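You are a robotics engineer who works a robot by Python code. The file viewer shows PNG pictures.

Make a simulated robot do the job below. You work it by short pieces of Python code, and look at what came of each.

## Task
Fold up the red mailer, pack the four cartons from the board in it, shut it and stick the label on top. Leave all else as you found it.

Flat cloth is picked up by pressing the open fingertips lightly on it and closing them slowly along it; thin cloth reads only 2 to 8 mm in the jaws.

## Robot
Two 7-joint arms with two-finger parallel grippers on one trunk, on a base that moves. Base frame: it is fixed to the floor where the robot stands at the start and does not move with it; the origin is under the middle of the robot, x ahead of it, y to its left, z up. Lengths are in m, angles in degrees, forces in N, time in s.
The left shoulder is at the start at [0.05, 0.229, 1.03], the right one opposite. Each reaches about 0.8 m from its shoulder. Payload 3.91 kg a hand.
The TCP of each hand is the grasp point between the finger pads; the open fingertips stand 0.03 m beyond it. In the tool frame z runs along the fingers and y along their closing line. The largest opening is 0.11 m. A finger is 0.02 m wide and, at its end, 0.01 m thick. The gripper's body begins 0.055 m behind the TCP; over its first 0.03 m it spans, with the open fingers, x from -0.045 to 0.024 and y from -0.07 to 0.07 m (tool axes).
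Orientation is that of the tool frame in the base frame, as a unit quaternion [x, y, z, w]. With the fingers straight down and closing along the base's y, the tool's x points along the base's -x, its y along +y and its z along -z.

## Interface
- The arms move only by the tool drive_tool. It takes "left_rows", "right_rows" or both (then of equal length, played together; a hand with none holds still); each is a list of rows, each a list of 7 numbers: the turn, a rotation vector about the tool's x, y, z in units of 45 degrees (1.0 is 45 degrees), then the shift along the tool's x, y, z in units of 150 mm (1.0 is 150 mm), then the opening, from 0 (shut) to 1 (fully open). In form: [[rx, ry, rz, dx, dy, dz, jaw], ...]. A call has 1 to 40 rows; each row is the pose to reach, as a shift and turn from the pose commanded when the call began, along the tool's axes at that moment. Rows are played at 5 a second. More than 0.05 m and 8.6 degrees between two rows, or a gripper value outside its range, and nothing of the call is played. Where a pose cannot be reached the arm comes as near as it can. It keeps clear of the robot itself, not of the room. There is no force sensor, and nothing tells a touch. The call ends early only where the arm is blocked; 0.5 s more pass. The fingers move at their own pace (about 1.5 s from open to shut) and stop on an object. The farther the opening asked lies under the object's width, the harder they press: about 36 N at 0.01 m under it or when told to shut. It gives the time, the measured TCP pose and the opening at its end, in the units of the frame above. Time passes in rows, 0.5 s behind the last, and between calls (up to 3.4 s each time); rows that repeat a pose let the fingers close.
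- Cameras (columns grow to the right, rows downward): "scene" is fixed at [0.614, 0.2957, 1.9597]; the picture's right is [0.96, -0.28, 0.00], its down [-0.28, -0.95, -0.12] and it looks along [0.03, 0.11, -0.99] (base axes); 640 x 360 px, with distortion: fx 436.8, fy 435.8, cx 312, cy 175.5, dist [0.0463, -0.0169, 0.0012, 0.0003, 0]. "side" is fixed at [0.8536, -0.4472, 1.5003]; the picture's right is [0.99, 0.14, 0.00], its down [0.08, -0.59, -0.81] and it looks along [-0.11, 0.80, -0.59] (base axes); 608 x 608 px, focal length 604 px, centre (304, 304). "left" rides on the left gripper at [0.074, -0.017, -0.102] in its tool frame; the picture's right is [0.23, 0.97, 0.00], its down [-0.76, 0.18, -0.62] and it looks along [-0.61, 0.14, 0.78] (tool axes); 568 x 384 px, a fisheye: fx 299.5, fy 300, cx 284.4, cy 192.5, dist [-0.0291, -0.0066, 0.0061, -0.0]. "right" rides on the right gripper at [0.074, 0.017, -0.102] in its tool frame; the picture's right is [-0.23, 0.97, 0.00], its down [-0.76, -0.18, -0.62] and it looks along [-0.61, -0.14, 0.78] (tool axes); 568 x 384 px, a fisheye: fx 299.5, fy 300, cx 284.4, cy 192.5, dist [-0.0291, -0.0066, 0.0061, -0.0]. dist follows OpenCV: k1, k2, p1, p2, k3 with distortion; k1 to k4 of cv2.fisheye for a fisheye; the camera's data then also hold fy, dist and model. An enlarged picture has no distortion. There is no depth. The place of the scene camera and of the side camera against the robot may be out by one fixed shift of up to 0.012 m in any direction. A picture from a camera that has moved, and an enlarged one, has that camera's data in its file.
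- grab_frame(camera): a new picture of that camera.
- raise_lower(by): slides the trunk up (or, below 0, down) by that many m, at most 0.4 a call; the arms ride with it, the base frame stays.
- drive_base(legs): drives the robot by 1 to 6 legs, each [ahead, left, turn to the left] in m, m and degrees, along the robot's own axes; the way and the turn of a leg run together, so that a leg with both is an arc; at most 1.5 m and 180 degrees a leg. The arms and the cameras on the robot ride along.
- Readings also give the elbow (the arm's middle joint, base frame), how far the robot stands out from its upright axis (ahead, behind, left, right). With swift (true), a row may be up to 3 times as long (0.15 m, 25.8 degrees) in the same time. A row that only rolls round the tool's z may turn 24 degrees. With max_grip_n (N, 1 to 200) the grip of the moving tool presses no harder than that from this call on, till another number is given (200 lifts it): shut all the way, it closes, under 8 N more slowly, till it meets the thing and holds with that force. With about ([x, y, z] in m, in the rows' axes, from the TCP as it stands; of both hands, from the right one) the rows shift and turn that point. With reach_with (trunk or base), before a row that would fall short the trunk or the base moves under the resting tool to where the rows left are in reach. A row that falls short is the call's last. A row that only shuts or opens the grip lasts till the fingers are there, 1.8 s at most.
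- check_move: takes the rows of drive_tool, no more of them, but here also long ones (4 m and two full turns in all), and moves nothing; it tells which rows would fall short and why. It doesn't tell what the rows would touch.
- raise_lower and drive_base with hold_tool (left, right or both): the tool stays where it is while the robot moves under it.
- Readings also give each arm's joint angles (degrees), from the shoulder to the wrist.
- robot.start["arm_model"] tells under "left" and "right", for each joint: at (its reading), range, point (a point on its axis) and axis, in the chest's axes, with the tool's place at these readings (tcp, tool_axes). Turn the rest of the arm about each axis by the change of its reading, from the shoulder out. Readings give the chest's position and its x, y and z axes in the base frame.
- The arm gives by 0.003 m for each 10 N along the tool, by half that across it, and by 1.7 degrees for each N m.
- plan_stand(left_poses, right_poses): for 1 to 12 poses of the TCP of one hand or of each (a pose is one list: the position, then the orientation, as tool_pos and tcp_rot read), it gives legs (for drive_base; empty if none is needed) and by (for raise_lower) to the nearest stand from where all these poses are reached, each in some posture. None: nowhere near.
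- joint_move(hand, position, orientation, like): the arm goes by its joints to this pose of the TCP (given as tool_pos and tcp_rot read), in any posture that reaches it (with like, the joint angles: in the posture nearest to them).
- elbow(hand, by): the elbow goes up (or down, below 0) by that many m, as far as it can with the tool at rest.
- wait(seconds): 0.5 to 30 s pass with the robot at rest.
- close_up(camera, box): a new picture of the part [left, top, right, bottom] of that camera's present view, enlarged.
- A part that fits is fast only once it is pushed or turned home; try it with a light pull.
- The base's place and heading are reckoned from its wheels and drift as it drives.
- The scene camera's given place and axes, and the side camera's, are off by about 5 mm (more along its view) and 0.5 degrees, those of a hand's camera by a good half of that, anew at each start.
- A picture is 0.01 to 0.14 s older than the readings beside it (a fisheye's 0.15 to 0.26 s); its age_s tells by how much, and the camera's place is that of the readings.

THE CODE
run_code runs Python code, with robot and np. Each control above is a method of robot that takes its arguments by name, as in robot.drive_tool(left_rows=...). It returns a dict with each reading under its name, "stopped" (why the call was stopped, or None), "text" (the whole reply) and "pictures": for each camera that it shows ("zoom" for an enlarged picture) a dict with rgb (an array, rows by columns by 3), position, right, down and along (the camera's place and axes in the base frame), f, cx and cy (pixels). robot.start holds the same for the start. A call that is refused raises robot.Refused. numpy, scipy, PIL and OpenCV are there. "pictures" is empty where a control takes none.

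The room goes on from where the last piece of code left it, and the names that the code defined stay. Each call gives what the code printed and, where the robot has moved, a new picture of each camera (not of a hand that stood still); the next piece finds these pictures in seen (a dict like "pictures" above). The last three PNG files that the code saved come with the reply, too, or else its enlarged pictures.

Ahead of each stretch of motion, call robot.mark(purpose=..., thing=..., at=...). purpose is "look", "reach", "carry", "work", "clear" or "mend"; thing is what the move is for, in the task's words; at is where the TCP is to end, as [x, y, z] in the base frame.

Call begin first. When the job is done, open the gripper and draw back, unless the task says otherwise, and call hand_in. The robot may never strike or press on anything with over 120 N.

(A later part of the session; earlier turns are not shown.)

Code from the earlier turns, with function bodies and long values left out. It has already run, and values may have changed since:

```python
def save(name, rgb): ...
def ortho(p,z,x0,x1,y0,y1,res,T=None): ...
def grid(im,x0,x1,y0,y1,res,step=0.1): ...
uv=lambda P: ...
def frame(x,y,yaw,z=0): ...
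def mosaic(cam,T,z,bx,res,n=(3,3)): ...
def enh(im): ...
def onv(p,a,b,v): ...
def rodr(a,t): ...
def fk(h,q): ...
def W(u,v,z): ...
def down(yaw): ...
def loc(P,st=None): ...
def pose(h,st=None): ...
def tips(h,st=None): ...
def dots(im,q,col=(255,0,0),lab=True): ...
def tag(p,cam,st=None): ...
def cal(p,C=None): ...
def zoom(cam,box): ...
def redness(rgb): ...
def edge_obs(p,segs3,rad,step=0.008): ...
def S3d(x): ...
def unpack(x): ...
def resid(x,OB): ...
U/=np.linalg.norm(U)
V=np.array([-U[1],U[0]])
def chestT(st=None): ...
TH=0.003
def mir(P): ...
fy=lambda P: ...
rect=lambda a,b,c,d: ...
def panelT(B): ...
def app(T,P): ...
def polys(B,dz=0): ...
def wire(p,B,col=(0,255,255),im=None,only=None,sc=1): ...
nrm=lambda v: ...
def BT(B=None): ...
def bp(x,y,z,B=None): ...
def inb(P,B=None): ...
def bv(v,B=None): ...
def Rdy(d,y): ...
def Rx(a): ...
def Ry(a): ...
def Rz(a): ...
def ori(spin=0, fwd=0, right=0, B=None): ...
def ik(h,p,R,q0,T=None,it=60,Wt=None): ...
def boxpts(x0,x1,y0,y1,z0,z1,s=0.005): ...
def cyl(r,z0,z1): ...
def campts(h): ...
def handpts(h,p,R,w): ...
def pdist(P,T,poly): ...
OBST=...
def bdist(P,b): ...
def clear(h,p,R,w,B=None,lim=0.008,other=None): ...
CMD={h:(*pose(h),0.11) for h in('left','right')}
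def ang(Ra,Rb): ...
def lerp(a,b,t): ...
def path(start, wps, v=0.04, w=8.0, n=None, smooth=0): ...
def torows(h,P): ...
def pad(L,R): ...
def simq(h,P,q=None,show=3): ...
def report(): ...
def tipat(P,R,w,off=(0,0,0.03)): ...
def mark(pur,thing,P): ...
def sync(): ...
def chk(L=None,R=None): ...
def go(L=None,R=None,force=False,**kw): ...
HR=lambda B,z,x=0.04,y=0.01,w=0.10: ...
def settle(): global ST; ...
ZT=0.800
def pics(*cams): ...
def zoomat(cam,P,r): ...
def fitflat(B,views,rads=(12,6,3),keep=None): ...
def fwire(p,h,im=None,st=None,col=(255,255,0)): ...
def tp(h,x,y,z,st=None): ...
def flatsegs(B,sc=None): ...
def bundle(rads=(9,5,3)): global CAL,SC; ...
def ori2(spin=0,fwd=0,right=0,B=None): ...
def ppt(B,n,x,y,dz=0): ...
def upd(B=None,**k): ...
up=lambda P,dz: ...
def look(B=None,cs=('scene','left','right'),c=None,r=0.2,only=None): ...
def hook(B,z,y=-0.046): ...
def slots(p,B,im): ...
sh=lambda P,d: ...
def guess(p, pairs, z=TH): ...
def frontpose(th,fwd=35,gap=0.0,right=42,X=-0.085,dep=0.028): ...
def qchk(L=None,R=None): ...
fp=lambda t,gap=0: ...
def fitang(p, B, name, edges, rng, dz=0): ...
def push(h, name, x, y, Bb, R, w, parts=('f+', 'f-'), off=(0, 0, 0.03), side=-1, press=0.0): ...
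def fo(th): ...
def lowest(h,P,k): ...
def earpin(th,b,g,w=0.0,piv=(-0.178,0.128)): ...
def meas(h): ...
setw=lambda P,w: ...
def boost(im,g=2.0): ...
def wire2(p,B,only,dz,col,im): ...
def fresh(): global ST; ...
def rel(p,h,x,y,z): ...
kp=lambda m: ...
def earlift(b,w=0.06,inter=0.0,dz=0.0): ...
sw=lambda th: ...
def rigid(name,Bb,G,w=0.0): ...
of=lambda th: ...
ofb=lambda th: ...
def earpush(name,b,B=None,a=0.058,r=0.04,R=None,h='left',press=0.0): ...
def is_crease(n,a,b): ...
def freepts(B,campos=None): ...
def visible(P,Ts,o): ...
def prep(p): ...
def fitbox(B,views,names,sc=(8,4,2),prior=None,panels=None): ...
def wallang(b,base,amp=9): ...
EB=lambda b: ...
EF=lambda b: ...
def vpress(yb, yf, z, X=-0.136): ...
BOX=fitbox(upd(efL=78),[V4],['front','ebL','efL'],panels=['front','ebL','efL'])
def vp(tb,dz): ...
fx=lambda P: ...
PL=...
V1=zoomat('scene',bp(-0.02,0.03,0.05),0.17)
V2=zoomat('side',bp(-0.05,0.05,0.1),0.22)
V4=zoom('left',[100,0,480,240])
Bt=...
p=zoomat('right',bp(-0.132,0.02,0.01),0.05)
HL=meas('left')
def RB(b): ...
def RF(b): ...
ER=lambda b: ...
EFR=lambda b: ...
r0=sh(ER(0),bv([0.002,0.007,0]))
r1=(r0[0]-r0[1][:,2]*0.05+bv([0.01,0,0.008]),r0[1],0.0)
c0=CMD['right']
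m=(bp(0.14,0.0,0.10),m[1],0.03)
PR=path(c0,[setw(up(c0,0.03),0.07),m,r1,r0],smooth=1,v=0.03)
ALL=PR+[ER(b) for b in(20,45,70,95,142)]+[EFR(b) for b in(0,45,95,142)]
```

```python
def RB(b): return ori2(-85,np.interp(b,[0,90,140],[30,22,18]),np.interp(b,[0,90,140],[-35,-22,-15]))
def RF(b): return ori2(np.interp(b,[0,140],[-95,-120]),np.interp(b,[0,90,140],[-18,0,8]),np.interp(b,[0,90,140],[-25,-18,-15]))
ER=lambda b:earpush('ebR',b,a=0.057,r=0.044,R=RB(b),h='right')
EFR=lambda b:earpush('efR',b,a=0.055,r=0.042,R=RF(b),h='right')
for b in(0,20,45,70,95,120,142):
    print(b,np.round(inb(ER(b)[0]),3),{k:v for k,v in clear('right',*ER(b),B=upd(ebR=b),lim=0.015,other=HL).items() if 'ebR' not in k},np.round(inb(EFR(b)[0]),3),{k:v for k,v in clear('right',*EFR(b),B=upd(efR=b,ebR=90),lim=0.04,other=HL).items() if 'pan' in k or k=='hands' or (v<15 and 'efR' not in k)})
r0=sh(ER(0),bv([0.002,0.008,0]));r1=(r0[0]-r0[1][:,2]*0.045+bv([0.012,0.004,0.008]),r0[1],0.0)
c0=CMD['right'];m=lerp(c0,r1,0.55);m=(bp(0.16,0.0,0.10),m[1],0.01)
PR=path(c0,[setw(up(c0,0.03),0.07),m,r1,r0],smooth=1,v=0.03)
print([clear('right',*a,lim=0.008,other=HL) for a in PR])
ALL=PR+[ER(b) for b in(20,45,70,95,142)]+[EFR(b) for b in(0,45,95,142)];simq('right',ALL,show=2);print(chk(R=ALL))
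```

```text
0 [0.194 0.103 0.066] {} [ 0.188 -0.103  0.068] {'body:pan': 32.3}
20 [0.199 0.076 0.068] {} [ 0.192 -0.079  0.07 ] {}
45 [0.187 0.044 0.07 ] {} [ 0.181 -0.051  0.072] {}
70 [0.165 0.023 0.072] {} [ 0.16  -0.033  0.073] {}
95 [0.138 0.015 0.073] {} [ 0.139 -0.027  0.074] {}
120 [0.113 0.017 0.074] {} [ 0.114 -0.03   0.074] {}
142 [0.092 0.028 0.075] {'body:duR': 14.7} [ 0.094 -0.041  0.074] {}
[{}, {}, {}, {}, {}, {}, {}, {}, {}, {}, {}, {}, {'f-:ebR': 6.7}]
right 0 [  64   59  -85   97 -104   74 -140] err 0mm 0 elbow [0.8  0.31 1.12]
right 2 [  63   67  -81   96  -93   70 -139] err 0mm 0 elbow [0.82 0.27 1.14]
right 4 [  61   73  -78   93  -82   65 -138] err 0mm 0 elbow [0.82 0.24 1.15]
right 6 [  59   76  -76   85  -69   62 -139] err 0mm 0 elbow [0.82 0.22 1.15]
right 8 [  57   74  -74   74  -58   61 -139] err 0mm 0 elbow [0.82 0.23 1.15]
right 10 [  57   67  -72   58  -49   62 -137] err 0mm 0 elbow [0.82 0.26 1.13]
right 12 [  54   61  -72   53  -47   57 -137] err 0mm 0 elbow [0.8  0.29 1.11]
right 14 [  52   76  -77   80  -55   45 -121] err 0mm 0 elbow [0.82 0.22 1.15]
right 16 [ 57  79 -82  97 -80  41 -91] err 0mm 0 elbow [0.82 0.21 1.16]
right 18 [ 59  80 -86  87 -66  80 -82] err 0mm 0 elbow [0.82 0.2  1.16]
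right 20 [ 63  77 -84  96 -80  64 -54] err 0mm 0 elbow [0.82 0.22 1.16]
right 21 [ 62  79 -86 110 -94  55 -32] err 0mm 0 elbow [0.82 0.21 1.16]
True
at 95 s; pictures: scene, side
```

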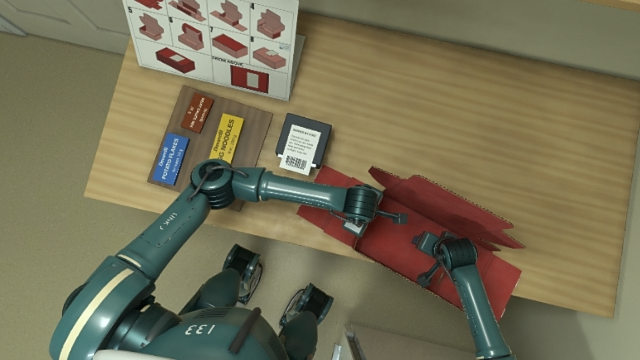

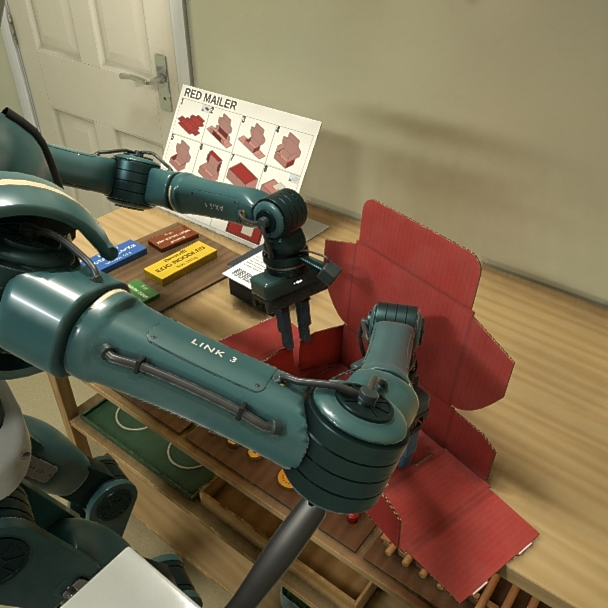

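```python
Lh=up(CMD['left'],-0.003)
mark('reach','back right ear of the red mailer',PR[-1]);go([Lh],PR)
PR=[ER(b) for b in(2,14,28,43,58,73,86,93,93,78)]
mark('work','back right ear of the red mailer',ER(93));go(R=PR)
V1=zoomat('scene',bp(0.02,0.02,0.04),0.17);V4=zoom('left',[150,0,450,160]);V5=zoom('right',[100,0,480,240])
save('a.png',wire(V1,upd(ebR=90)));save('c.png',wire(V5,upd(ebR=90),im=boost(V5['rgb'],1.4)))
```

```text
left joints allow a turn about the tool's z of: [160.0, -210.0]
right joints allow a turn about the tool's z of: [330.0, -40.0]
left box [-138.8    1.4  101.1] off [-0.3  1.1  9.6] 0.2deg w 0.0216 elbow [0.177 0.615 1.064] [62.9, -1.2, -75.8, 76.9, -117.0, 87.1, -17.2]
right box [197.5 112.5  67.9] off [1.  1.4 2.3] 0.2deg w 0.0 elbow [0.806 0.288 1.104] [53.4, 60.5, -68.9, 53.0, -49.0, 58.0, -136.2]
t 99.1 chest [0.3617, 0.0791, 1.1985] stopped None
right joints allow a turn about the tool's z of: [270.0, -70.0]
left box [-138.8    1.3  101.1] off [-0.2  1.1  9.6] 0.2deg w 0.0215 elbow [0.177 0.615 1.064] [62.8, -1.2, -75.8, 76.9, -117.1, 87.0, -17.2]
right box [157.3  19.3  73.4] off [1.5 0.3 0.8] 0.5deg w 0.0 elbow [0.82  0.202 1.158] [53.7, 79.8, -78.9, 93.0, -70.9, 40.8, -102.0]
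t 101.6 chest [0.3616, 0.079, 1.1992] stopped None
at 102 s; pictures: scene, right, side, a.png, c.png
```

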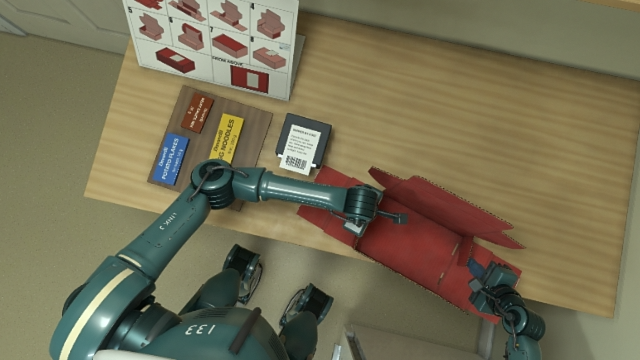

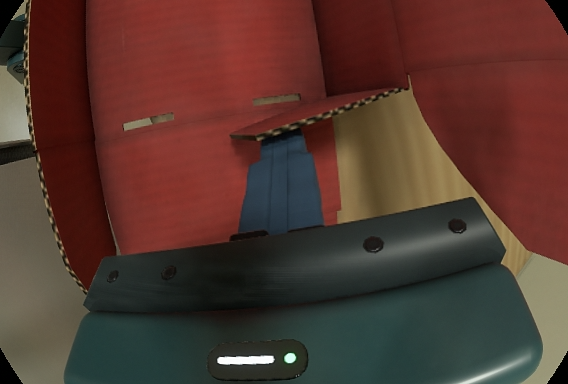

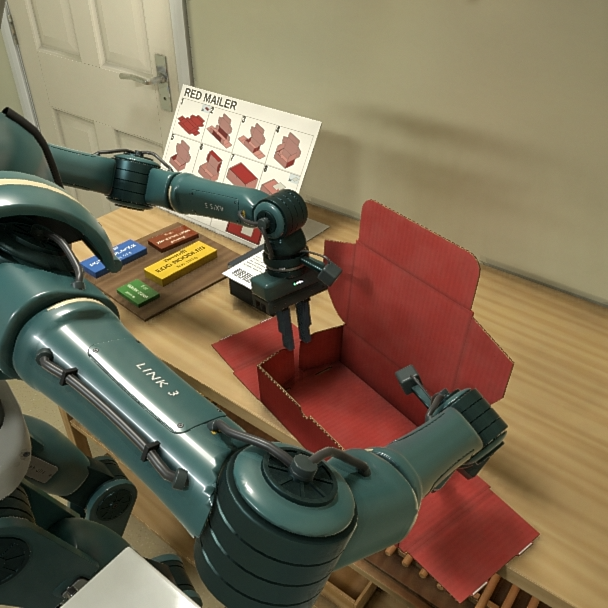

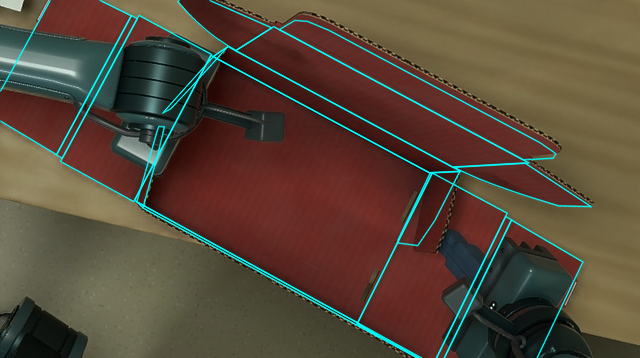

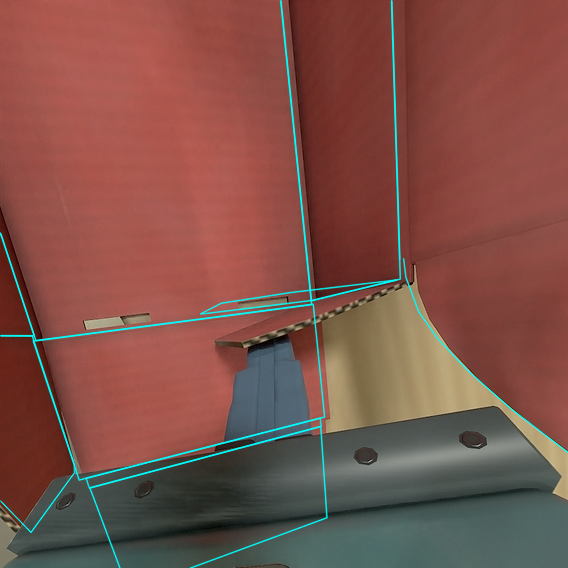

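```python
BOX.update(back=86,front=87)
P1=[ER(b) for b in(92,106,119,130,138,143)]
f0=sh(EFR(0),bv([0,-0.008,0]))
back=[ER(b) for b in(130,108,86)]
e=ER(66);e=sh(e,bv([0.012,-0.008,0.01]))
v2=lerp(e,f0,0.6);v2=(f0[0]+bv([0.012,0.045,0.065]),v2[1],0.0);v3=lerp(e,f0,0.9);v3=(f0[0]+bv([0.008,-0.002,0.055]),v3[1],0.0)
P2=back+path(back[-1],[e,v2,v3,f0],smooth=1,v=0.035)
print([clear('right',*a,B=upd(ebR=72),lim=0.008) for a in P2[3:]]);print(min(bdist(np.vstack(list(handpts('right',*a).values())),OBST['pan']).min() for a in P2))
P3=path(f0,[EFR(b) for b in (2,14,28,44,60,76,92,107,121,132,139,143)],v=0.019)
ok=all(v>0 for a in P2[3:] for v in clear('right',*a,B=upd(ebR=72),lim=0.008).values());print(ok,chk(R=P1+P2+P3),len(P2),len(P3))
if ok:
    mark('work','back right ear of the red mailer',P1[-1]);go(R=P1)
    mark('reach','front right ear of the red mailer',f0);go(R=P2)
```

```text
[{}, {}, {}, {}, {}, {}, {}, {'f+:efR': 7.3}]
0.01980387473626076
True True 11 9
right joints allow a turn about the tool's z of: [240.0, -100.0]
left box [-138.7    1.4  101.1] off [-0.1  1.1  9.6] 0.3deg w 0.0216 elbow [0.177 0.615 1.064] [62.8, -1.2, -75.8, 76.8, -117.1, 87.0, -17.3]
right box [92.8 32.2 77. ] off [2.1 1.7 0.9] 0.2deg w 0.0 elbow [0.82  0.243 1.143] [59.5, 72.1, -80.4, 101.2, -98.0, 50.2, -69.4]
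t 103.1 chest [0.3616, 0.079, 1.1992] stopped None
right joints allow a turn about the tool's z of: [250.0, -90.0]
left box [-138.7    1.4  101.1] off [-0.1  1.1  9.6] 0.3deg w 0.0216 elbow [0.177 0.615 1.064] [62.8, -1.2, -75.8, 76.8, -117.1, 87.0, -17.3]
right box [ 188.1 -110.8   69.6] off [0.2 0.9 1.8] 0.3deg w 0.0 elbow [0.821 0.19  1.161] [51.0, 81.9, -76.7, 88.9, -67.6, 80.1, -81.8]
t 105.9 chest [0.3616, 0.079, 1.1992] stopped None
at 106 s; pictures: scene, right, side
```

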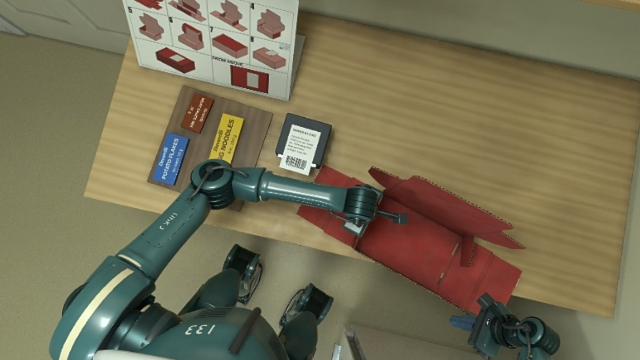

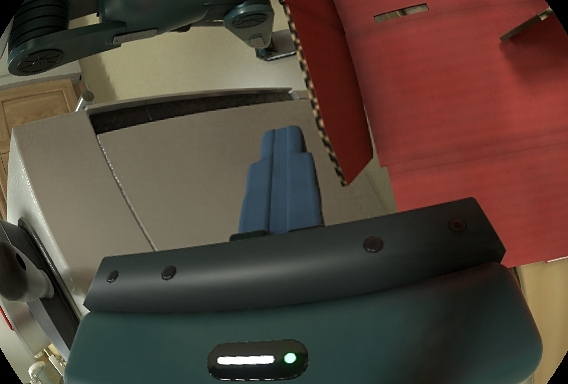

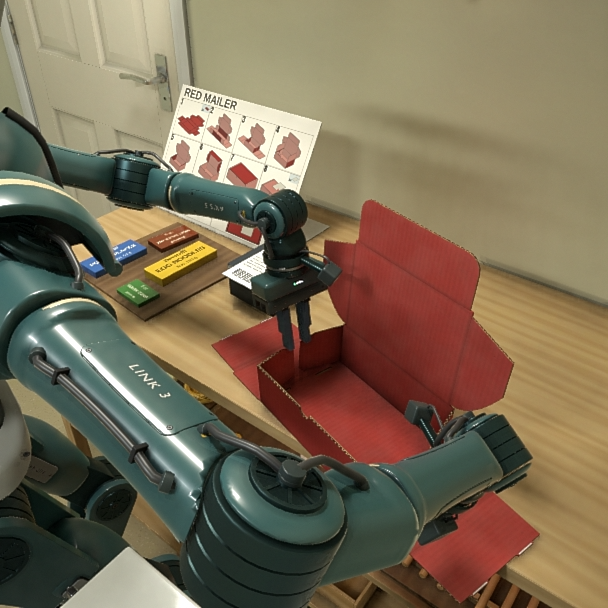

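```python
def flapB(S,c1,ph,B=None): return upd(B,**{'out'+S:c1,'sp'+S:ph/2,'in'+S:ph/2})
def fR(S,tau,fwd):  # closing along X; A is the inner finger
    return ori(180,fwd,-tau) if S=='R' else ori(180,fwd,tau)
def flap1(S,c1,ph,tau,w=0.0,Y=-0.015,fwd=12,inter=0.0,s=0.014,B=None):
    m=1 if S=='R' else -1;Bb=flapB(S,c1,ph,B);R=fR(S,tau,fwd);h='right' if m==1 else 'left';thin=c1+ph;A='f-' if m==1 else 'f+'
    if thin+tau<=90: return tipat(ppt(Bb,'in'+S,m*0.290,Y,-TH/2),R,w,(0,-m*(w/2+0.01+inter*-1),0.03-s))
    return push(h,'in'+S,m*(0.290-s-0.002),Y-0.01,Bb,R,w,parts=(A,),off=(-0.01,-m*(w/2+0.01),0.03),press=inter)
def flap2(S,c1,ph,rB,a=0.055,Y=-0.015,fwd=12,B=None,sq=0.0):
    # A's pad edge on the inner wall (a from the spine), B's pad edge on the outer wall (rB from the base)
    m=1 if S=='R' else -1;Bb=flapB(S,c1,ph,B)
    PA=inb(ppt(Bb,'in'+S,m*(0.2112+a),Y-0.01,-TH/2));PB=inb(ppt(Bb,'out'+S,m*(0.1227+rB),Y-0.01,-TH/2))
    d=PB-PA;tau=np.degrees(np.arctan2(-d[2],m*d[0]));w=np.hypot(d[0],d[2])
    return tipat(bp(*((PA+PB)/2)),fR(S,tau,fwd),max(0,w-sq),(-0.01,0,0.03))
def tilt_of(P): d=BT()[:3,:3].T@P[1][:,2];return round(float(np.degrees(np.arctan2(-d[0],-d[2]))),1)
K1=[(0,0,20,0),(3,6,20,0),(8,15,20,0),(15,27,20,0),(23,38,21,0),(31,47,26,0.003),(38,55,33,0.015),(44,64,40,0.03),(48,75,47,0.048),(51,86,53,0.066)]
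K2=[(51,88,0.068),(62,82,0.068),(74,72,0.068),(84,63,0.068),(90,60,0.068),(90,75,0.068),(90,90,0.066),(90,105,0.064),(90,120,0.054),(90,135,0.043),(90,150,0.035),(90,165,0.029),(90,178,0.027)]
Bw=upd(front=76,back=76,ebR=80,efR=80)
for c1,ph,t,w in K1: P=flap1('R',c1,ph,t,w);print(c1,ph,np.round(inb(P[0]),3),clear('right',*P,B=flapB('R',c1,ph,Bw),lim=0.01))
for c1,ph,r in K2: P=flap2('R',c1,ph,r);print(c1,ph,np.round(inb(P[0]),3),tilt_of(P),round(P[2],3),clear('right',*P,B=flapB('R',c1,ph,upd(ebR=90,efR=90)),lim=0.01,other=HL))
pre=sh(flap1('R',0,0,20),bv([0.008,0,0]))
back=[EFR(b) for b in(128,106,86)]
v1_=(bp(0.19,-0.035,0.085),ori2(-130,4,-18),0.0);v2_=(pre[0]+bv([0,-0.01,0.06]),ori2(-170,10,-20),0.0)
P4=back+path(back[-1],[v1_,v2_,pre],smooth=1,v=0.035)
print([clear('right',*a,B=upd(efR=72,ebR=72),lim=0.008) for a in P4[3:]])
ALL=P3+P4+[flap1('R',*k) for k in K1]+[flap2('R',*k) for k in K2];simq('right',ALL,show=4);print(chk(R=ALL))
```

```text
0 0 [ 0.305 -0.018  0.011] {'f-:inR': 0.1}
3 6 [ 0.304 -0.018  0.029] {'f-:inR': 0.1}
8 15 [ 0.298 -0.018  0.055] {'f-:inR': 0.2}
15 27 [ 0.282 -0.018  0.089] {'f-:inR': 0.2}
23 38 [ 0.257 -0.018  0.117] {'f-:inR': 0.1}
31 47 [ 0.235 -0.021  0.133] {'f-:inR': 0.0}
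38 55 [ 0.22  -0.021  0.138] {'f-:inR': -0.0}
44 64 [ 0.205 -0.021  0.133] {'f-:inR': 0.0}
48 75 [ 0.191 -0.021  0.119] {'f-:inR': 0.0}
51 86 [ 0.181 -0.021  0.101] {'f+:outR': 5.3, 'f+:spR': 7.2, 'f-:inR': 0.0}
51 88 [ 0.177 -0.021  0.097] 58.9 0.065 {'f+:outR': -0.0, 'f+:spR': 5.5, 'f-:inR': -0.0}
62 82 [ 0.161 -0.021  0.106] 53.0 0.066 {'f+:outR': -0.0, 'f+:spR': 6.6, 'f-:inR': -0.0}
74 72 [ 0.144 -0.021  0.113] 49.4 0.069 {'f+:outR': -0.0, 'f+:spR': 8.4, 'f-:inR': 0.0}
84 63 [ 0.13  -0.021  0.116] 46.7 0.07 {'f+:efR': 9.6, 'f+:outR': -0.0, 'f+:spR': 9.7, 'f-:inR': 0.0}
90 60 [ 0.12  -0.021  0.117] 43.1 0.071 {'f+:efR': 2.5, 'f+:outR': 0.0, 'f-:inR': -0.0}
90 75 [ 0.111 -0.021  0.114] 30.9 0.068 {'f+:efR': 2.5, 'f+:outR': 0.0, 'f+:spR': 7.9, 'f-:inR': 0.0}
90 90 [ 0.104 -0.021  0.108] 19.8 0.065 {'f+:efR': 2.5, 'f+:outR': 0.0, 'f+:spR': 6.2, 'f-:inR': -0.0}
90 105 [ 0.099 -0.021  0.101] 8.6 0.061 {'f+:efR': 2.5, 'f+:outR': 0.0, 'f+:spR': 3.4, 'f+:inR': 9.3, 'f-:inR': -0.0}
90 120 [ 0.099 -0.021  0.089] 5.1 0.056 {'f+:efR': 2.5, 'f+:outR': 0.0, 'f+:spR': 3.4, 'f+:inR': 9.1, 'f-:inR': 0.0}
90 135 [ 0.103 -0.021  0.078] 4.3 0.048 {'f+:efR': 2.5, 'f+:outR': 0.0, 'f+:spR': 4.0, 'f+:inR': 9.6, 'f-:inR': -0.0}
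90 150 [ 0.107 -0.021  0.069] 2.7 0.037 {'f+:efR': 2.5, 'f+:outR': 0.0, 'f+:spR': 3.4, 'f+:inR': 8.8, 'f-:inR': 0.0}
90 165 [ 0.114 -0.021  0.062] 2.5 0.024 {'f+:efR': 2.5, 'f+:outR': 0.0, 'f+:spR': 3.7, 'f+:inR': 8.9, 'f-:inR': 0.0}
90 178 [ 0.119 -0.021  0.06 ] 0.5 0.012 {'f+:efR': 2.5, 'f+:outR': 0.0, 'f+:spR': 2.0, 'f+:inR': 7.1, 'f-:efR': 5.6, 'f-:outR': 8.0, 'f-:spR': 2.9, 'f-:inR': 0.0}
[{'f+:efR': 6.3, 'f-:efR': 4.7}, {}, {}, {}, {}, {}, {}, {}, {'f-:inR': 6.8}]
right 0 [ 52  80 -76  86 -69  80 -81] err 0mm 0 elbow [0.82 0.2  1.16]
right 4 [ 55  76 -75  90 -77  71 -64] err 0mm 0 elbow [0.82 0.22 1.15]
right 8 [ 54  79 -77 110 -95  57 -32] err 0mm 0 elbow [0.82 0.21 1.16]
right 12 [ 55  79 -75  94 -79  66 -53] err 0mm 0 elbow [0.82 0.21 1.16]
right 16 [ 53  82 -75  80 -68  64 -42] err 0mm 0 elbow [0.82 0.19 1.17]
right 20 [ 48  74 -77  58 -57  58 -31] err 0mm 0 elbow [0.82 0.22 1.13]
right 24 [ 55  83 -76  76 -64  61 -16] err 0mm 0 elbow [0.82 0.19 1.17]
right 28 [ 55  85 -75  82 -45  65 -17] err 0mm 0 elbow [0.82 0.18 1.18]
right 32 [ 50  81 -77  80 -30  64 -25] err 0mm 0 elbow [0.82 0.19 1.16]
right 36 [ 58  84 -79 103 -68  51   9] err 0mm 0 elbow [0.82 0.19 1.17]
right 40 [  60   76  -83  112 -109   61   40] err 0mm 0 elbow [0.82 0.22 1.16]
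right 43 [  59   75  -84  110 -114   61   41] err 0mm 0 elbow [0.82 0.23 1.15]
True
at 106 s; pictures: scene, side
```

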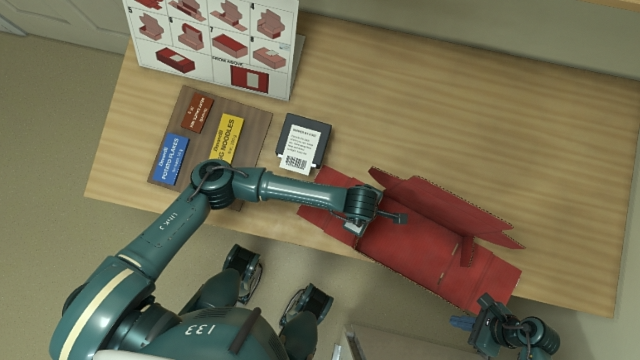

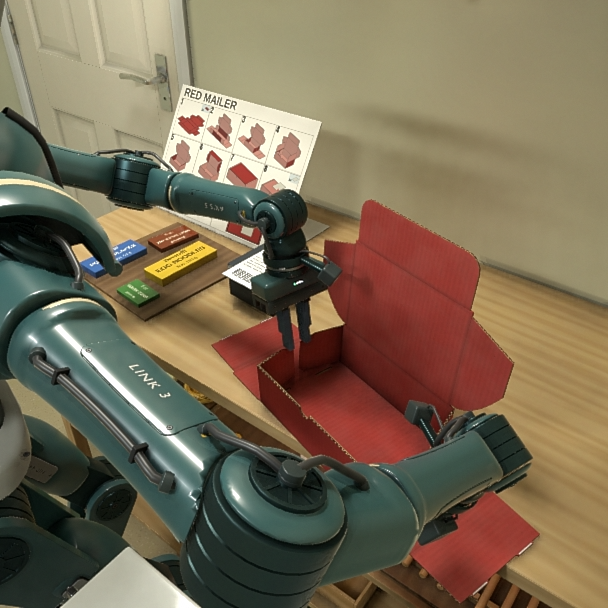

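```python
L0=CMD['left'];a0=vp(86.5,0)
def Lhold(t):
    a=vp(t,0);return (L0[0]+a[0]-a0[0],L0[1],L0[2]+a[2]-a0[2])
mark('work','front right ear of the red mailer',P3[-1]);go(R=P3+[P3[-1]])
PL=[L0]*3+[Lhold(t) for t in np.linspace(85,75,len(P4)-3)]
mark('reach','right side flap of the red mailer',pre);go(PL,P4)
V1=zoomat('scene',bp(0.05,0.0,0.04),0.19);V5=zoom('right',[120,0,568,260]);V2=zoomat('side',bp(0,0.05,0.1),0.22)
Bt=fitbox(upd(front=76,back=75,ebR=72,efR=74),[V1,V2],['u','v','yaw','front','back','lid','ebR','efR'])
save('a.png',wire(V1,Bt));save('c.png',wire(V5,Bt,im=fwire(V5,'right',boost(V5['rgb'],1.4))))
```

```text
right joints allow a turn about the tool's z of: [200.0, -140.0]
left box [-138.6    1.3  100.9] off [-0.   1.1  9.4] 0.3deg w 0.0211 elbow [0.177 0.615 1.064] [62.8, -1.2, -75.8, 76.8, -117.1, 87.0, -17.2]
right box [ 94.6 -42.3  78.3] off [1.4 0.2 3.8] 0.4deg w 0.0 elbow [0.822 0.206 1.159] [56.3, 79.4, -79.6, 110.7, -94.7, 56.4, -32.1]
t 108.3 chest [0.3614, 0.08, 1.1987] stopped None
left joints allow a turn about the tool's z of: [150.0, -210.0]
right joints allow a turn about the tool's z of: [210.0, -140.0]
left box [-137.4    6.4  107.3] off [ 1.1 -1.7  5.9] 0.3deg w 0.0378 elbow [0.18  0.614 1.069] [64.1, -1.6, -75.2, 75.6, -116.0, 87.6, -18.4]
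right box [316.9 -17.5  11.9] off [4.1 0.8 0.6] 0.2deg w 0.0 elbow [0.819 0.226 1.139] [53.7, 74.1, -85.1, 57.3, -54.1, 57.5, -31.5]
t 111.1 chest [0.3607, 0.0804, 1.1963] stopped None
{'u': 0.6442, 'v': 0.591, 'yaw': -16.8, 'front': 82.7, 'back': 80.8, 'lid': 1.0, 'ebR': 70.5, 'efR': 72.2} 498 med 0.99
at 111 s; pictures: scene, right, left, side, a.png, c.png
```

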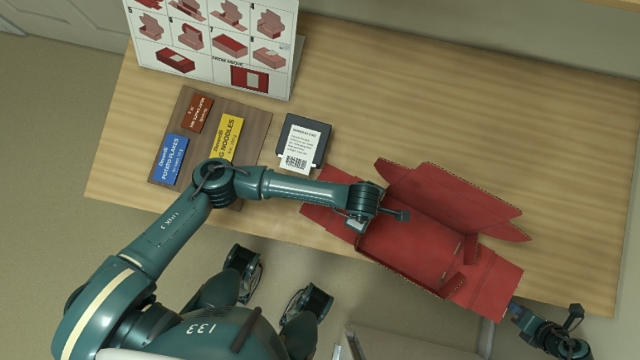

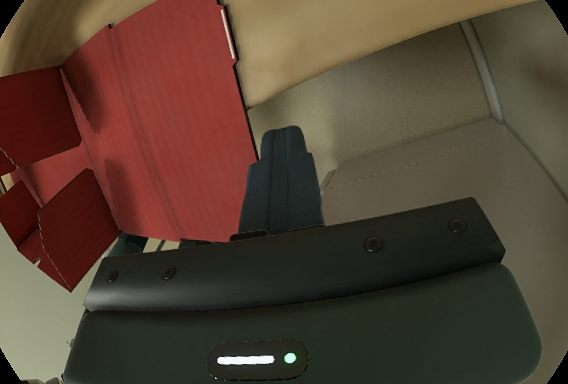

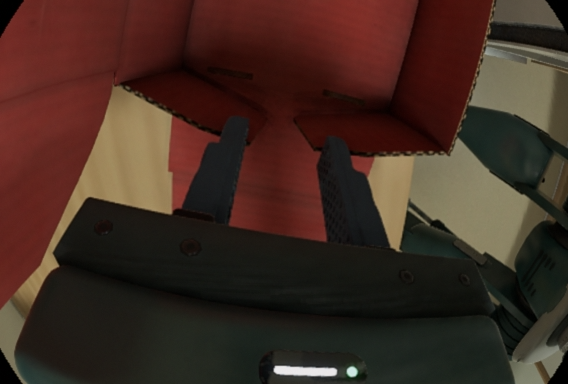

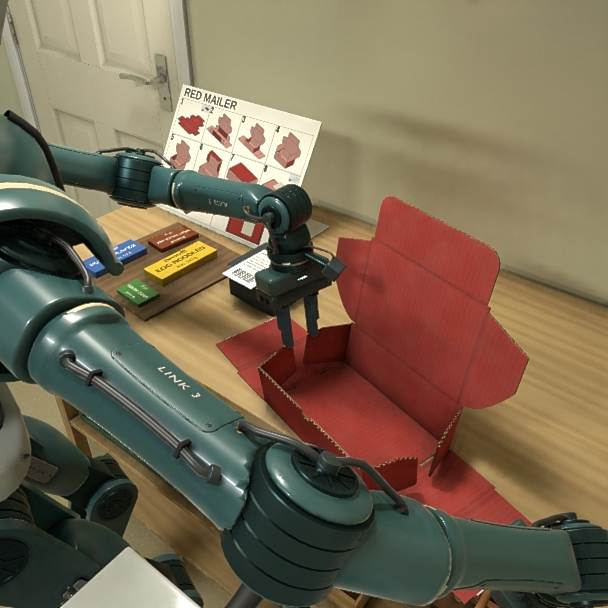

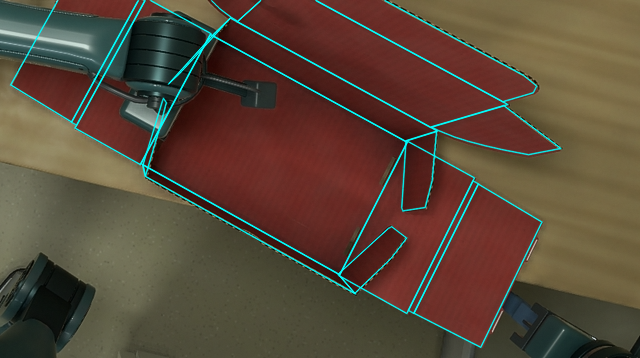

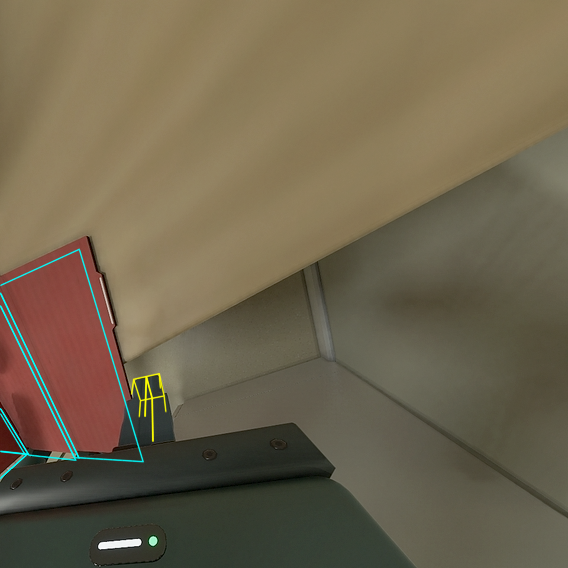

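```python
import inspect
s,sd,r=pics('scene','side','right')
z1=zoomat('side',bp(0.1,0,0.03,Bt),0.22); z2=zoomat('scene',bp(0.05,0.05,0.03,Bt),0.3)
save('a.png',wire(z1,Bt)); save('b.png',wire(z2,Bt)); save('c.png',fwire(r,'right',wire(r,Bt)))
```

```text
at 111 s; pictures: a.png, b.png, c.png
```

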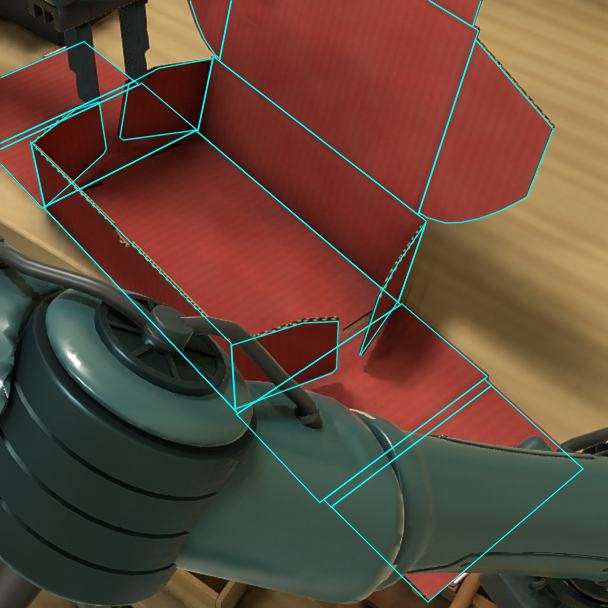

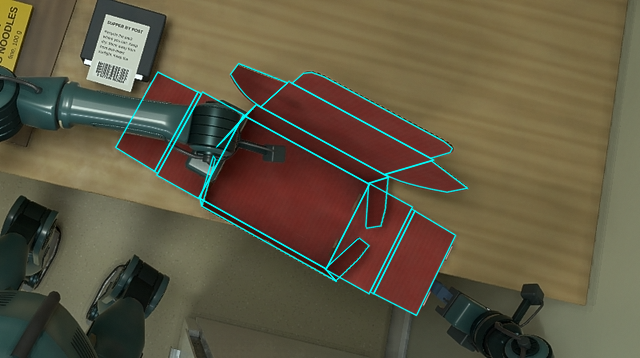

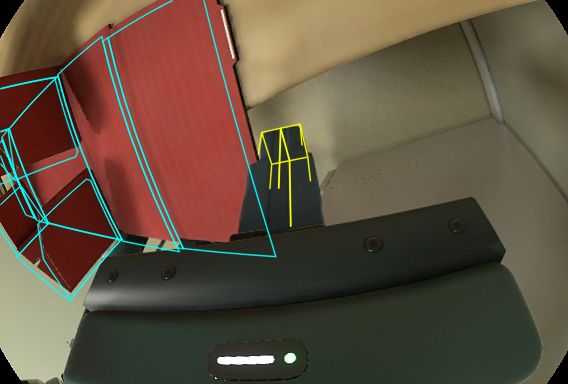

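```python
zs=[zoomat('side',bp(0.15,0,0.03,Bt),0.14),zoomat('side',bp(-0.1,0,0.03,Bt),0.14),zoomat('scene',bp(0.15,0.0,0.03,Bt),0.16),zoomat('scene',bp(-0.15,0.0,0.03,Bt),0.16)]
B1=fitbox(upd(Bt,ry=0,z=ZT),zs+[z1,z2,r],['u','v','yaw','z','ry','front','back','lid','ebR','efR','ebL','efL','outR','outL'])
B2=fitbox(upd(Bt),zs+[z1,z2,r],['u','v','yaw','front','back','lid','ebR','efR','ebL','efL'])
zr=zoom('right',[100,0,380,260])
save('a.png',np.hstack([wire(zs[0],B1),wire(zs[1],B1)])); save('b.png',np.vstack([wire(zs[2],B1),wire(zs[3],B1)])); save('c.png',fwire(zr,'right',wire(zr,B1)))
report()
```

```text
{'u': 0.6453, 'v': 0.5906, 'yaw': -16.6, 'z': 0.8005, 'ry': -0.3, 'front': 82.6, 'back': 81.4, 'lid': 0.5, 'ebR': 70.9, 'efR': 73.5, 'ebL': 76.2, 'efL': 74.7, 'outR': -0.7, 'outL': 0.4} 1160 med 1.13
{'u': 0.6448, 'v': 0.591, 'yaw': -16.6, 'front': 82.6, 'back': 81.3, 'lid': 0.7, 'ebR': 70.9, 'efR': 73.9, 'ebL': 72.4, 'efL': 74.8} 1153 med 1.12
left box [-137.4    6.4  107.3] off [ 1.1 -1.7  5.9] 0.3deg w 0.0378 elbow [0.18  0.614 1.069] [64.1, -1.6, -75.2, 75.6, -116.0, 87.6, -18.4]
right box [316.9 -17.5  11.9] off [4.1 0.8 0.6] 0.2deg w 0.0 elbow [0.819 0.226 1.139] [53.7, 74.1, -85.1, 57.3, -54.1, 57.5, -31.5]
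t 111.1 chest [0.3607, 0.0804, 1.1963] stopped None
at 111 s; pictures: a.png, b.png, c.png
```

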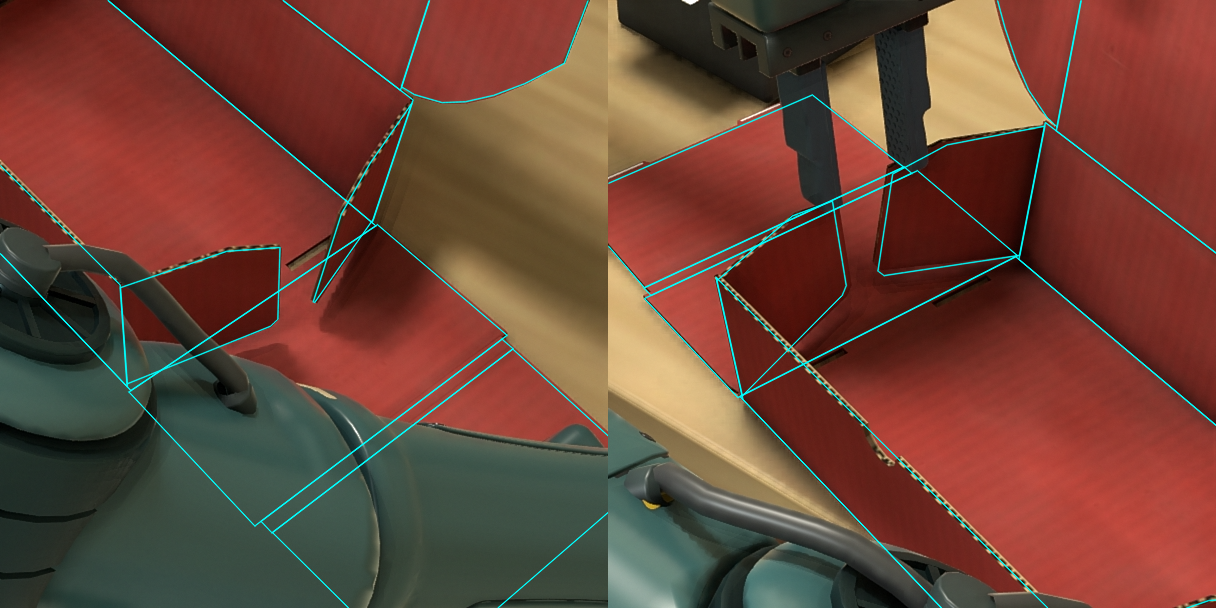

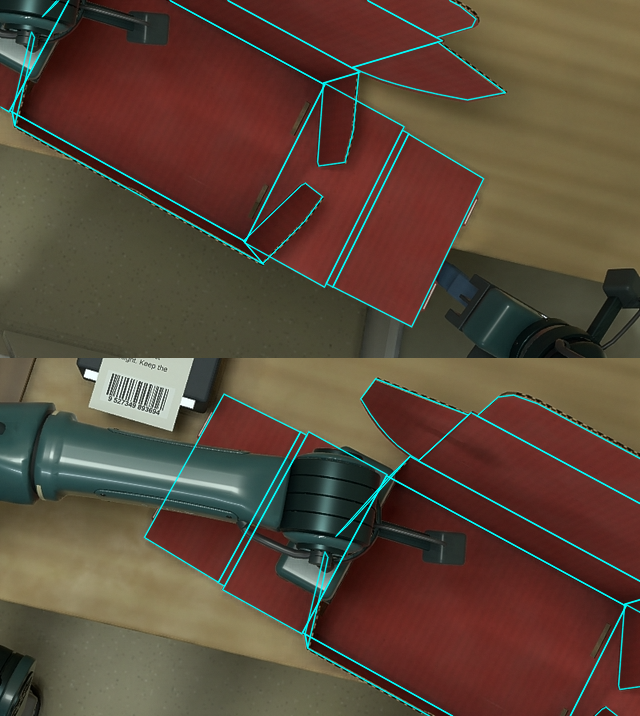

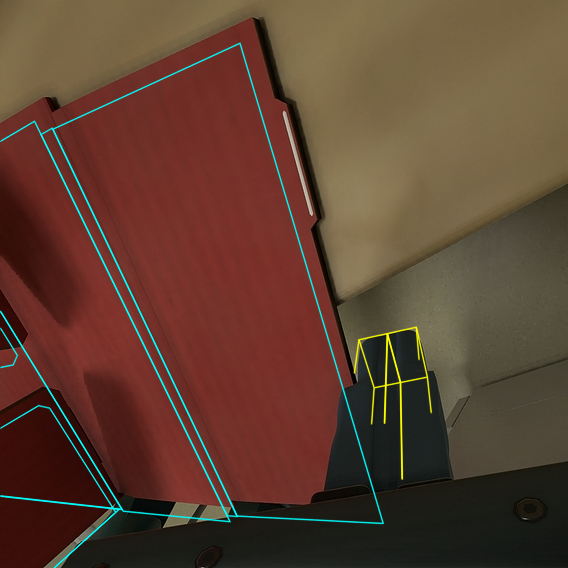

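```python
LH={t:Lhold(t) for t in range(70,96)}
def Lhold(t): return LH[int(round(t))]
BOX.update(u=0.645,v=0.591,yaw=-16.6,front=82.6,back=81.3,lid=0.7,ebR=71,efR=73.5,ebL=75,efL=75)
for k in('ry','z'): BOX.pop(k,None)
YF=-0.010
wps=[flap1('R',*k,Y=YF,inter=0.003) for k in K1[:5]]
for w_ in wps: print(np.round(inb(w_[0])*1e3,1))
rows=path(CMD['right'],wps,v=0.012)
print(len(rows))
mark('work','right side flap of the mailer',rows[-1])
go(R=rows)
```

```text
[301.9 -13.3  12.3]
[301.  -13.3  29.6]
[295.2 -13.3  56.4]
[279.1 -13.3  89.8]
[254.7 -13.3 118.2]
11
right joints allow a turn about the tool's z of: [180.0, -160.0]
left box [-141.4    0.2  107.2] off [ 0.9 -1.6  5.8] 0.3deg w 0.0378 elbow [0.18  0.614 1.069] [64.1, -1.6, -75.2, 75.5, -116.1, 87.6, -18.4]
right box [259.4 -13.6 120. ] off [ 4.7 -0.2  1.8] 0.5deg w 0.0 elbow [0.825 0.19  1.177] [64.0, 84.5, -80.2, 80.4, -66.4, 64.6, -10.0]
t 113.7 chest [0.3606, 0.0803, 1.1964] stopped None
at 114 s; pictures: scene, right, side
```

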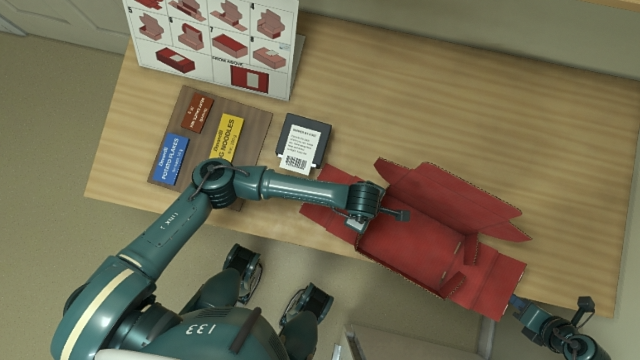

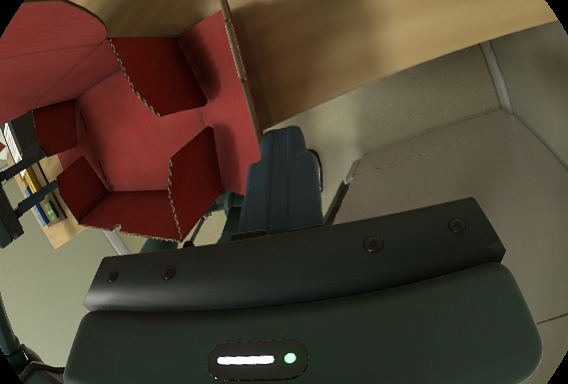

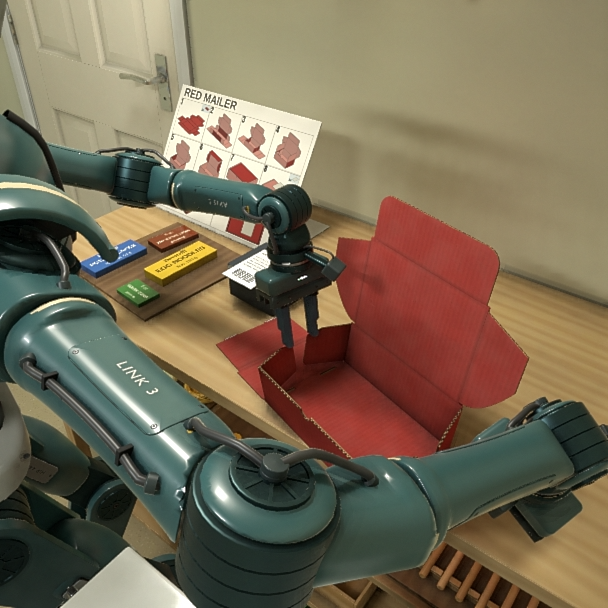

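```python
def look_R(B0,names=None,sc=(8,4,2),cams=('right',),extra={}):
    global V
    V=[zoomat('scene',bp(0.15,0.0,0.04),0.16),zoomat('scene',bp(-0.05,0.05,0.04),0.25),zoomat('side',bp(0.0,0.03,0.08),0.22)]+pics(*cams)
    B=fitbox(B0,V,names or ['u','v','yaw','ry','front','back','lid','ebR','efR','outR','spR','inR'],sc=sc)
    return B
Bt=look_R(upd(flapB('R',23,38),ry=0,z=ZT))
save('a.png',np.vstack([V[0]['rgb'],wire(V[0],Bt)])); save('b.png',wire(V[2],Bt)); save('c.png',wire(V[3],Bt,sc=2))
```

```text
{'u': 0.6446, 'v': 0.5911, 'yaw': -16.7, 'ry': -0.1, 'front': 83.1, 'back': 80.8, 'lid': 1.2, 'ebR': 70.2, 'efR': 68.7, 'outR': 22.3, 'spR': 18.9, 'inR': 20.3} 850 med 1.09
at 114 s; pictures: a.png, b.png, c.png
```

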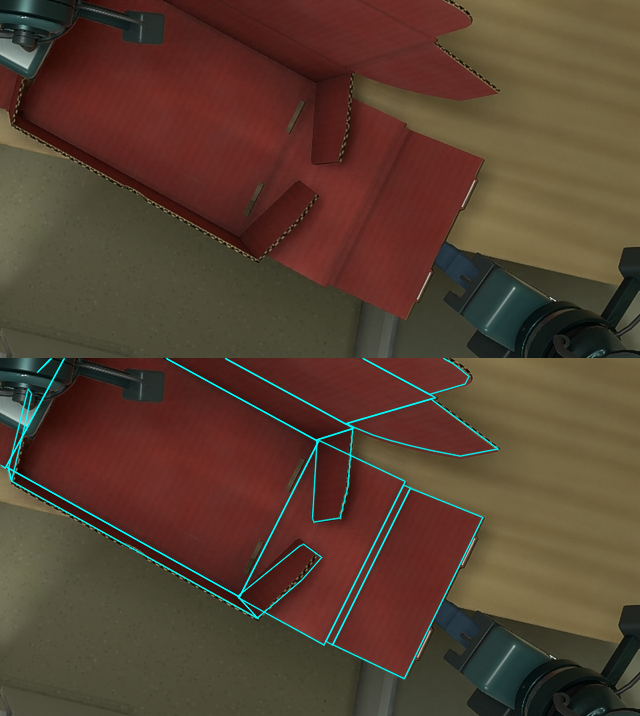

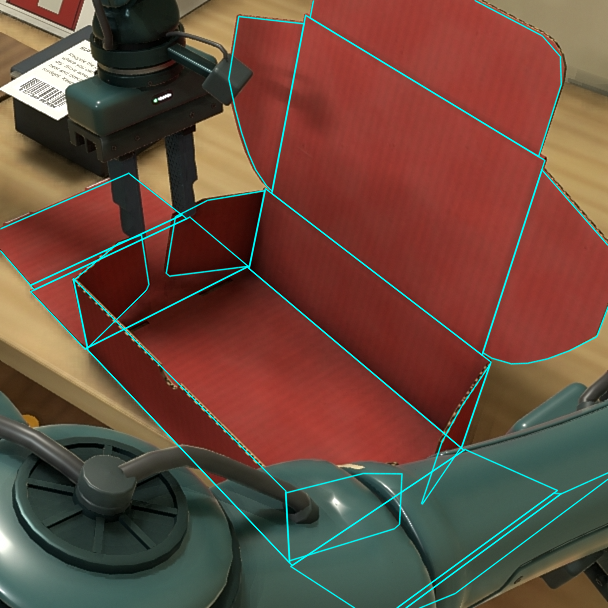

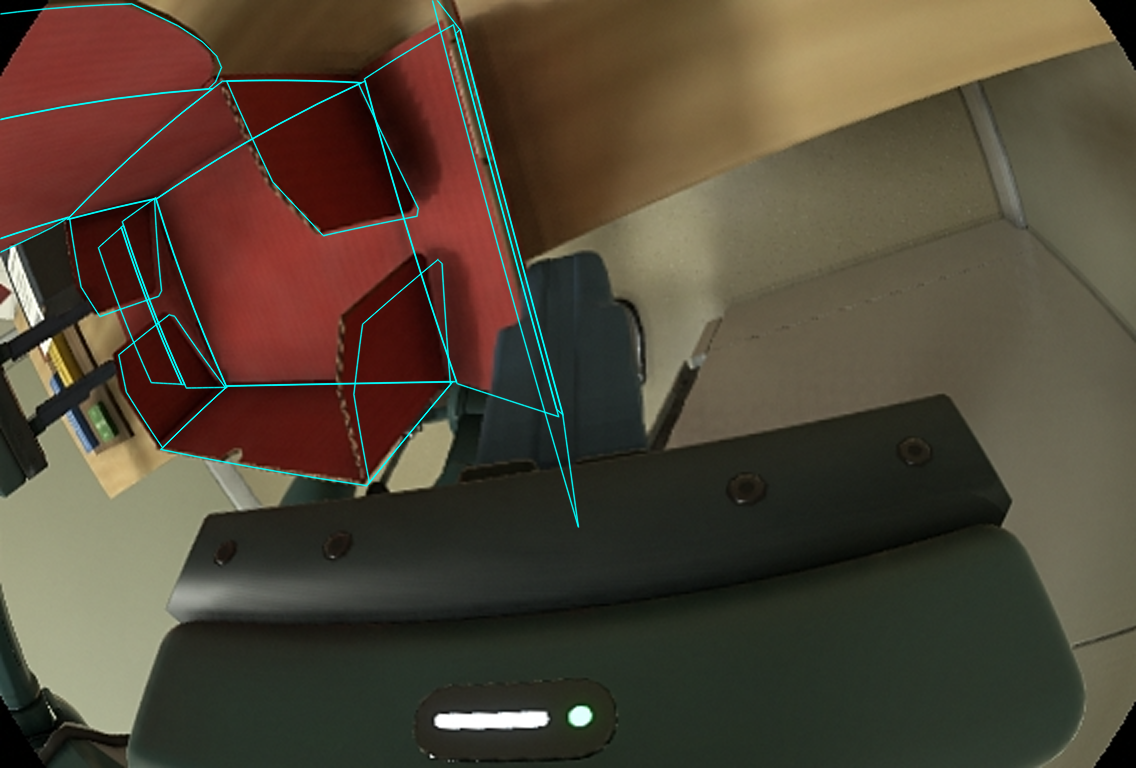

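```python
wps=[flap1('R',*k,Y=YF,inter=0.003) for k in K1[5:7]]
rows=path(CMD['right'],wps,v=0.012)
mark('work','right side flap of the mailer',rows[-1])
go(R=rows)
Bt=look_R(upd(flapB('R',38,55),ry=0,z=ZT,efR=78,ebR=74))
save('a.png',np.vstack([V[0]['rgb'],wire(V[0],Bt)])); save('c.png',wire(V[3],Bt,sc=2))
```

```text
right joints allow a turn about the tool's z of: [180.0, -160.0]
Traceback (most recent call last):
  File "code28", line 15, in go
    _go(L,R,**kw)
    ~~~^^^^^^^^^^
  File "code26", line 119, in go
    if not quiet: report()
                  ~~~~~~^^
  File "code26", line 101, in report
    p,R=pose(h);print(h,'box',np.round(inb(p)*1e3,1),'off',np.round(BT()[:3,:3].T@(p-CMD[h][0])*1e3,1),'%.1fdeg'%ang(R,CMD[h][1]),'w',ST[h+'_gripper_width'],'elbow',np.round(uv(np.array(ST[h+'_elbow'])),3),ST[h+'_joint angles'])
                                                                                                                                                                              ~~^^^^^^^^^^^^^^^^^^^^^^^^^^
  File "code9", line 5, in <lambda>
    uv=lambda P:np.array([P[:2]@U,P[:2]@V,P[2]])
                                  ~~~~~^~
ValueError: matmul: Input operand 1 has a mismatch in its core dimension 0, with gufunc signature (n?,k),(k,m?)->(n?,m?) (size 4 is different from 2)
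at 115 s; pictures: scene, right, side
```

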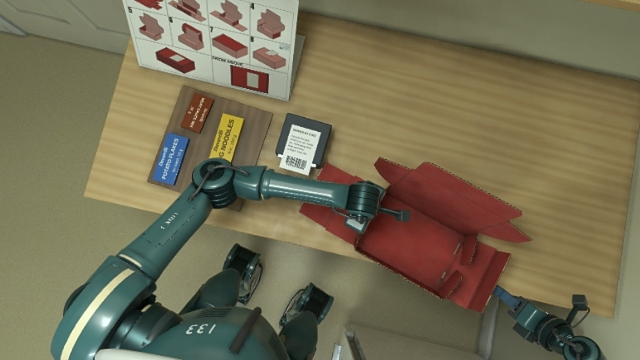

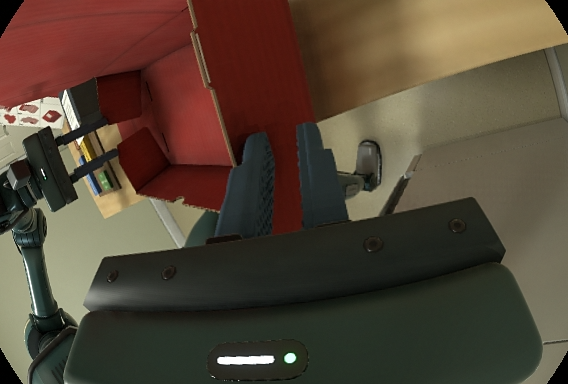

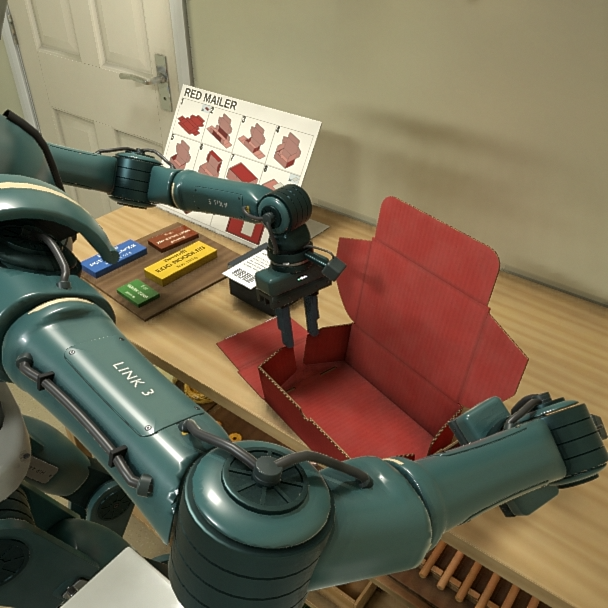

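```python
print(U); V=np.array([-U[1],U[0]]); print(V, uv(W(0.3,0.6,0.8)))
def look_R(B0,names=None,sc=(8,4,2),cams=('right',)):
    global VW
    VW=[zoomat('scene',bp(0.15,0.0,0.04),0.16),zoomat('scene',bp(-0.05,0.05,0.04),0.25),zoomat('side',bp(0.0,0.03,0.08),0.22)]+pics(*cams)
    return fitbox(B0,VW,names or ['u','v','yaw','ry','front','back','lid','ebR','efR','outR','spR','inR'],sc=sc)
report(); print(np.round(inb(CMD['right'][0])*1e3,1),np.round(inb(rows[-1][0])*1e3,1))
Bt=look_R(upd(flapB('R',38,55),ry=0,z=ZT,efR=78,ebR=74))
save('a.png',np.vstack([VW[0]['rgb'],wire(VW[0],Bt)])); save('c.png',wire(VW[3],Bt,sc=2))
```

```text
[ 0.8809 -0.4732]
[0.4732 0.8809] [0.3 0.6 0.8]
left box [-141.2    0.5  107.3] off [ 1.1 -1.3  5.9] 0.4deg w 0.0381 elbow [0.183 0.618 1.065] [64.1, -1.6, -75.2, 75.6, -116.1, 87.6, -18.5]
right box [221.2 -16.2 140.6] off [4.2 0.3 3.2] 0.4deg w 0.0145 elbow [0.822 0.18  1.179] [62.7, 85.5, -78.8, 82.2, -53.8, 66.1, -12.1]
t 115.0 chest [0.3608, 0.0803, 1.1964] stopped None
[217.  -16.5 137.4] [217.  -16.5 137.4]
{'u': 0.6437, 'v': 0.5905, 'yaw': -17.0, 'ry': 0.2, 'front': 83.2, 'back': 80.7, 'lid': 1.3, 'ebR': 73.0, 'efR': 72.0, 'outR': 37.7, 'spR': 26.3, 'inR': 27.9} 775 med 1.05
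at 115 s; pictures: a.png, c.png
```

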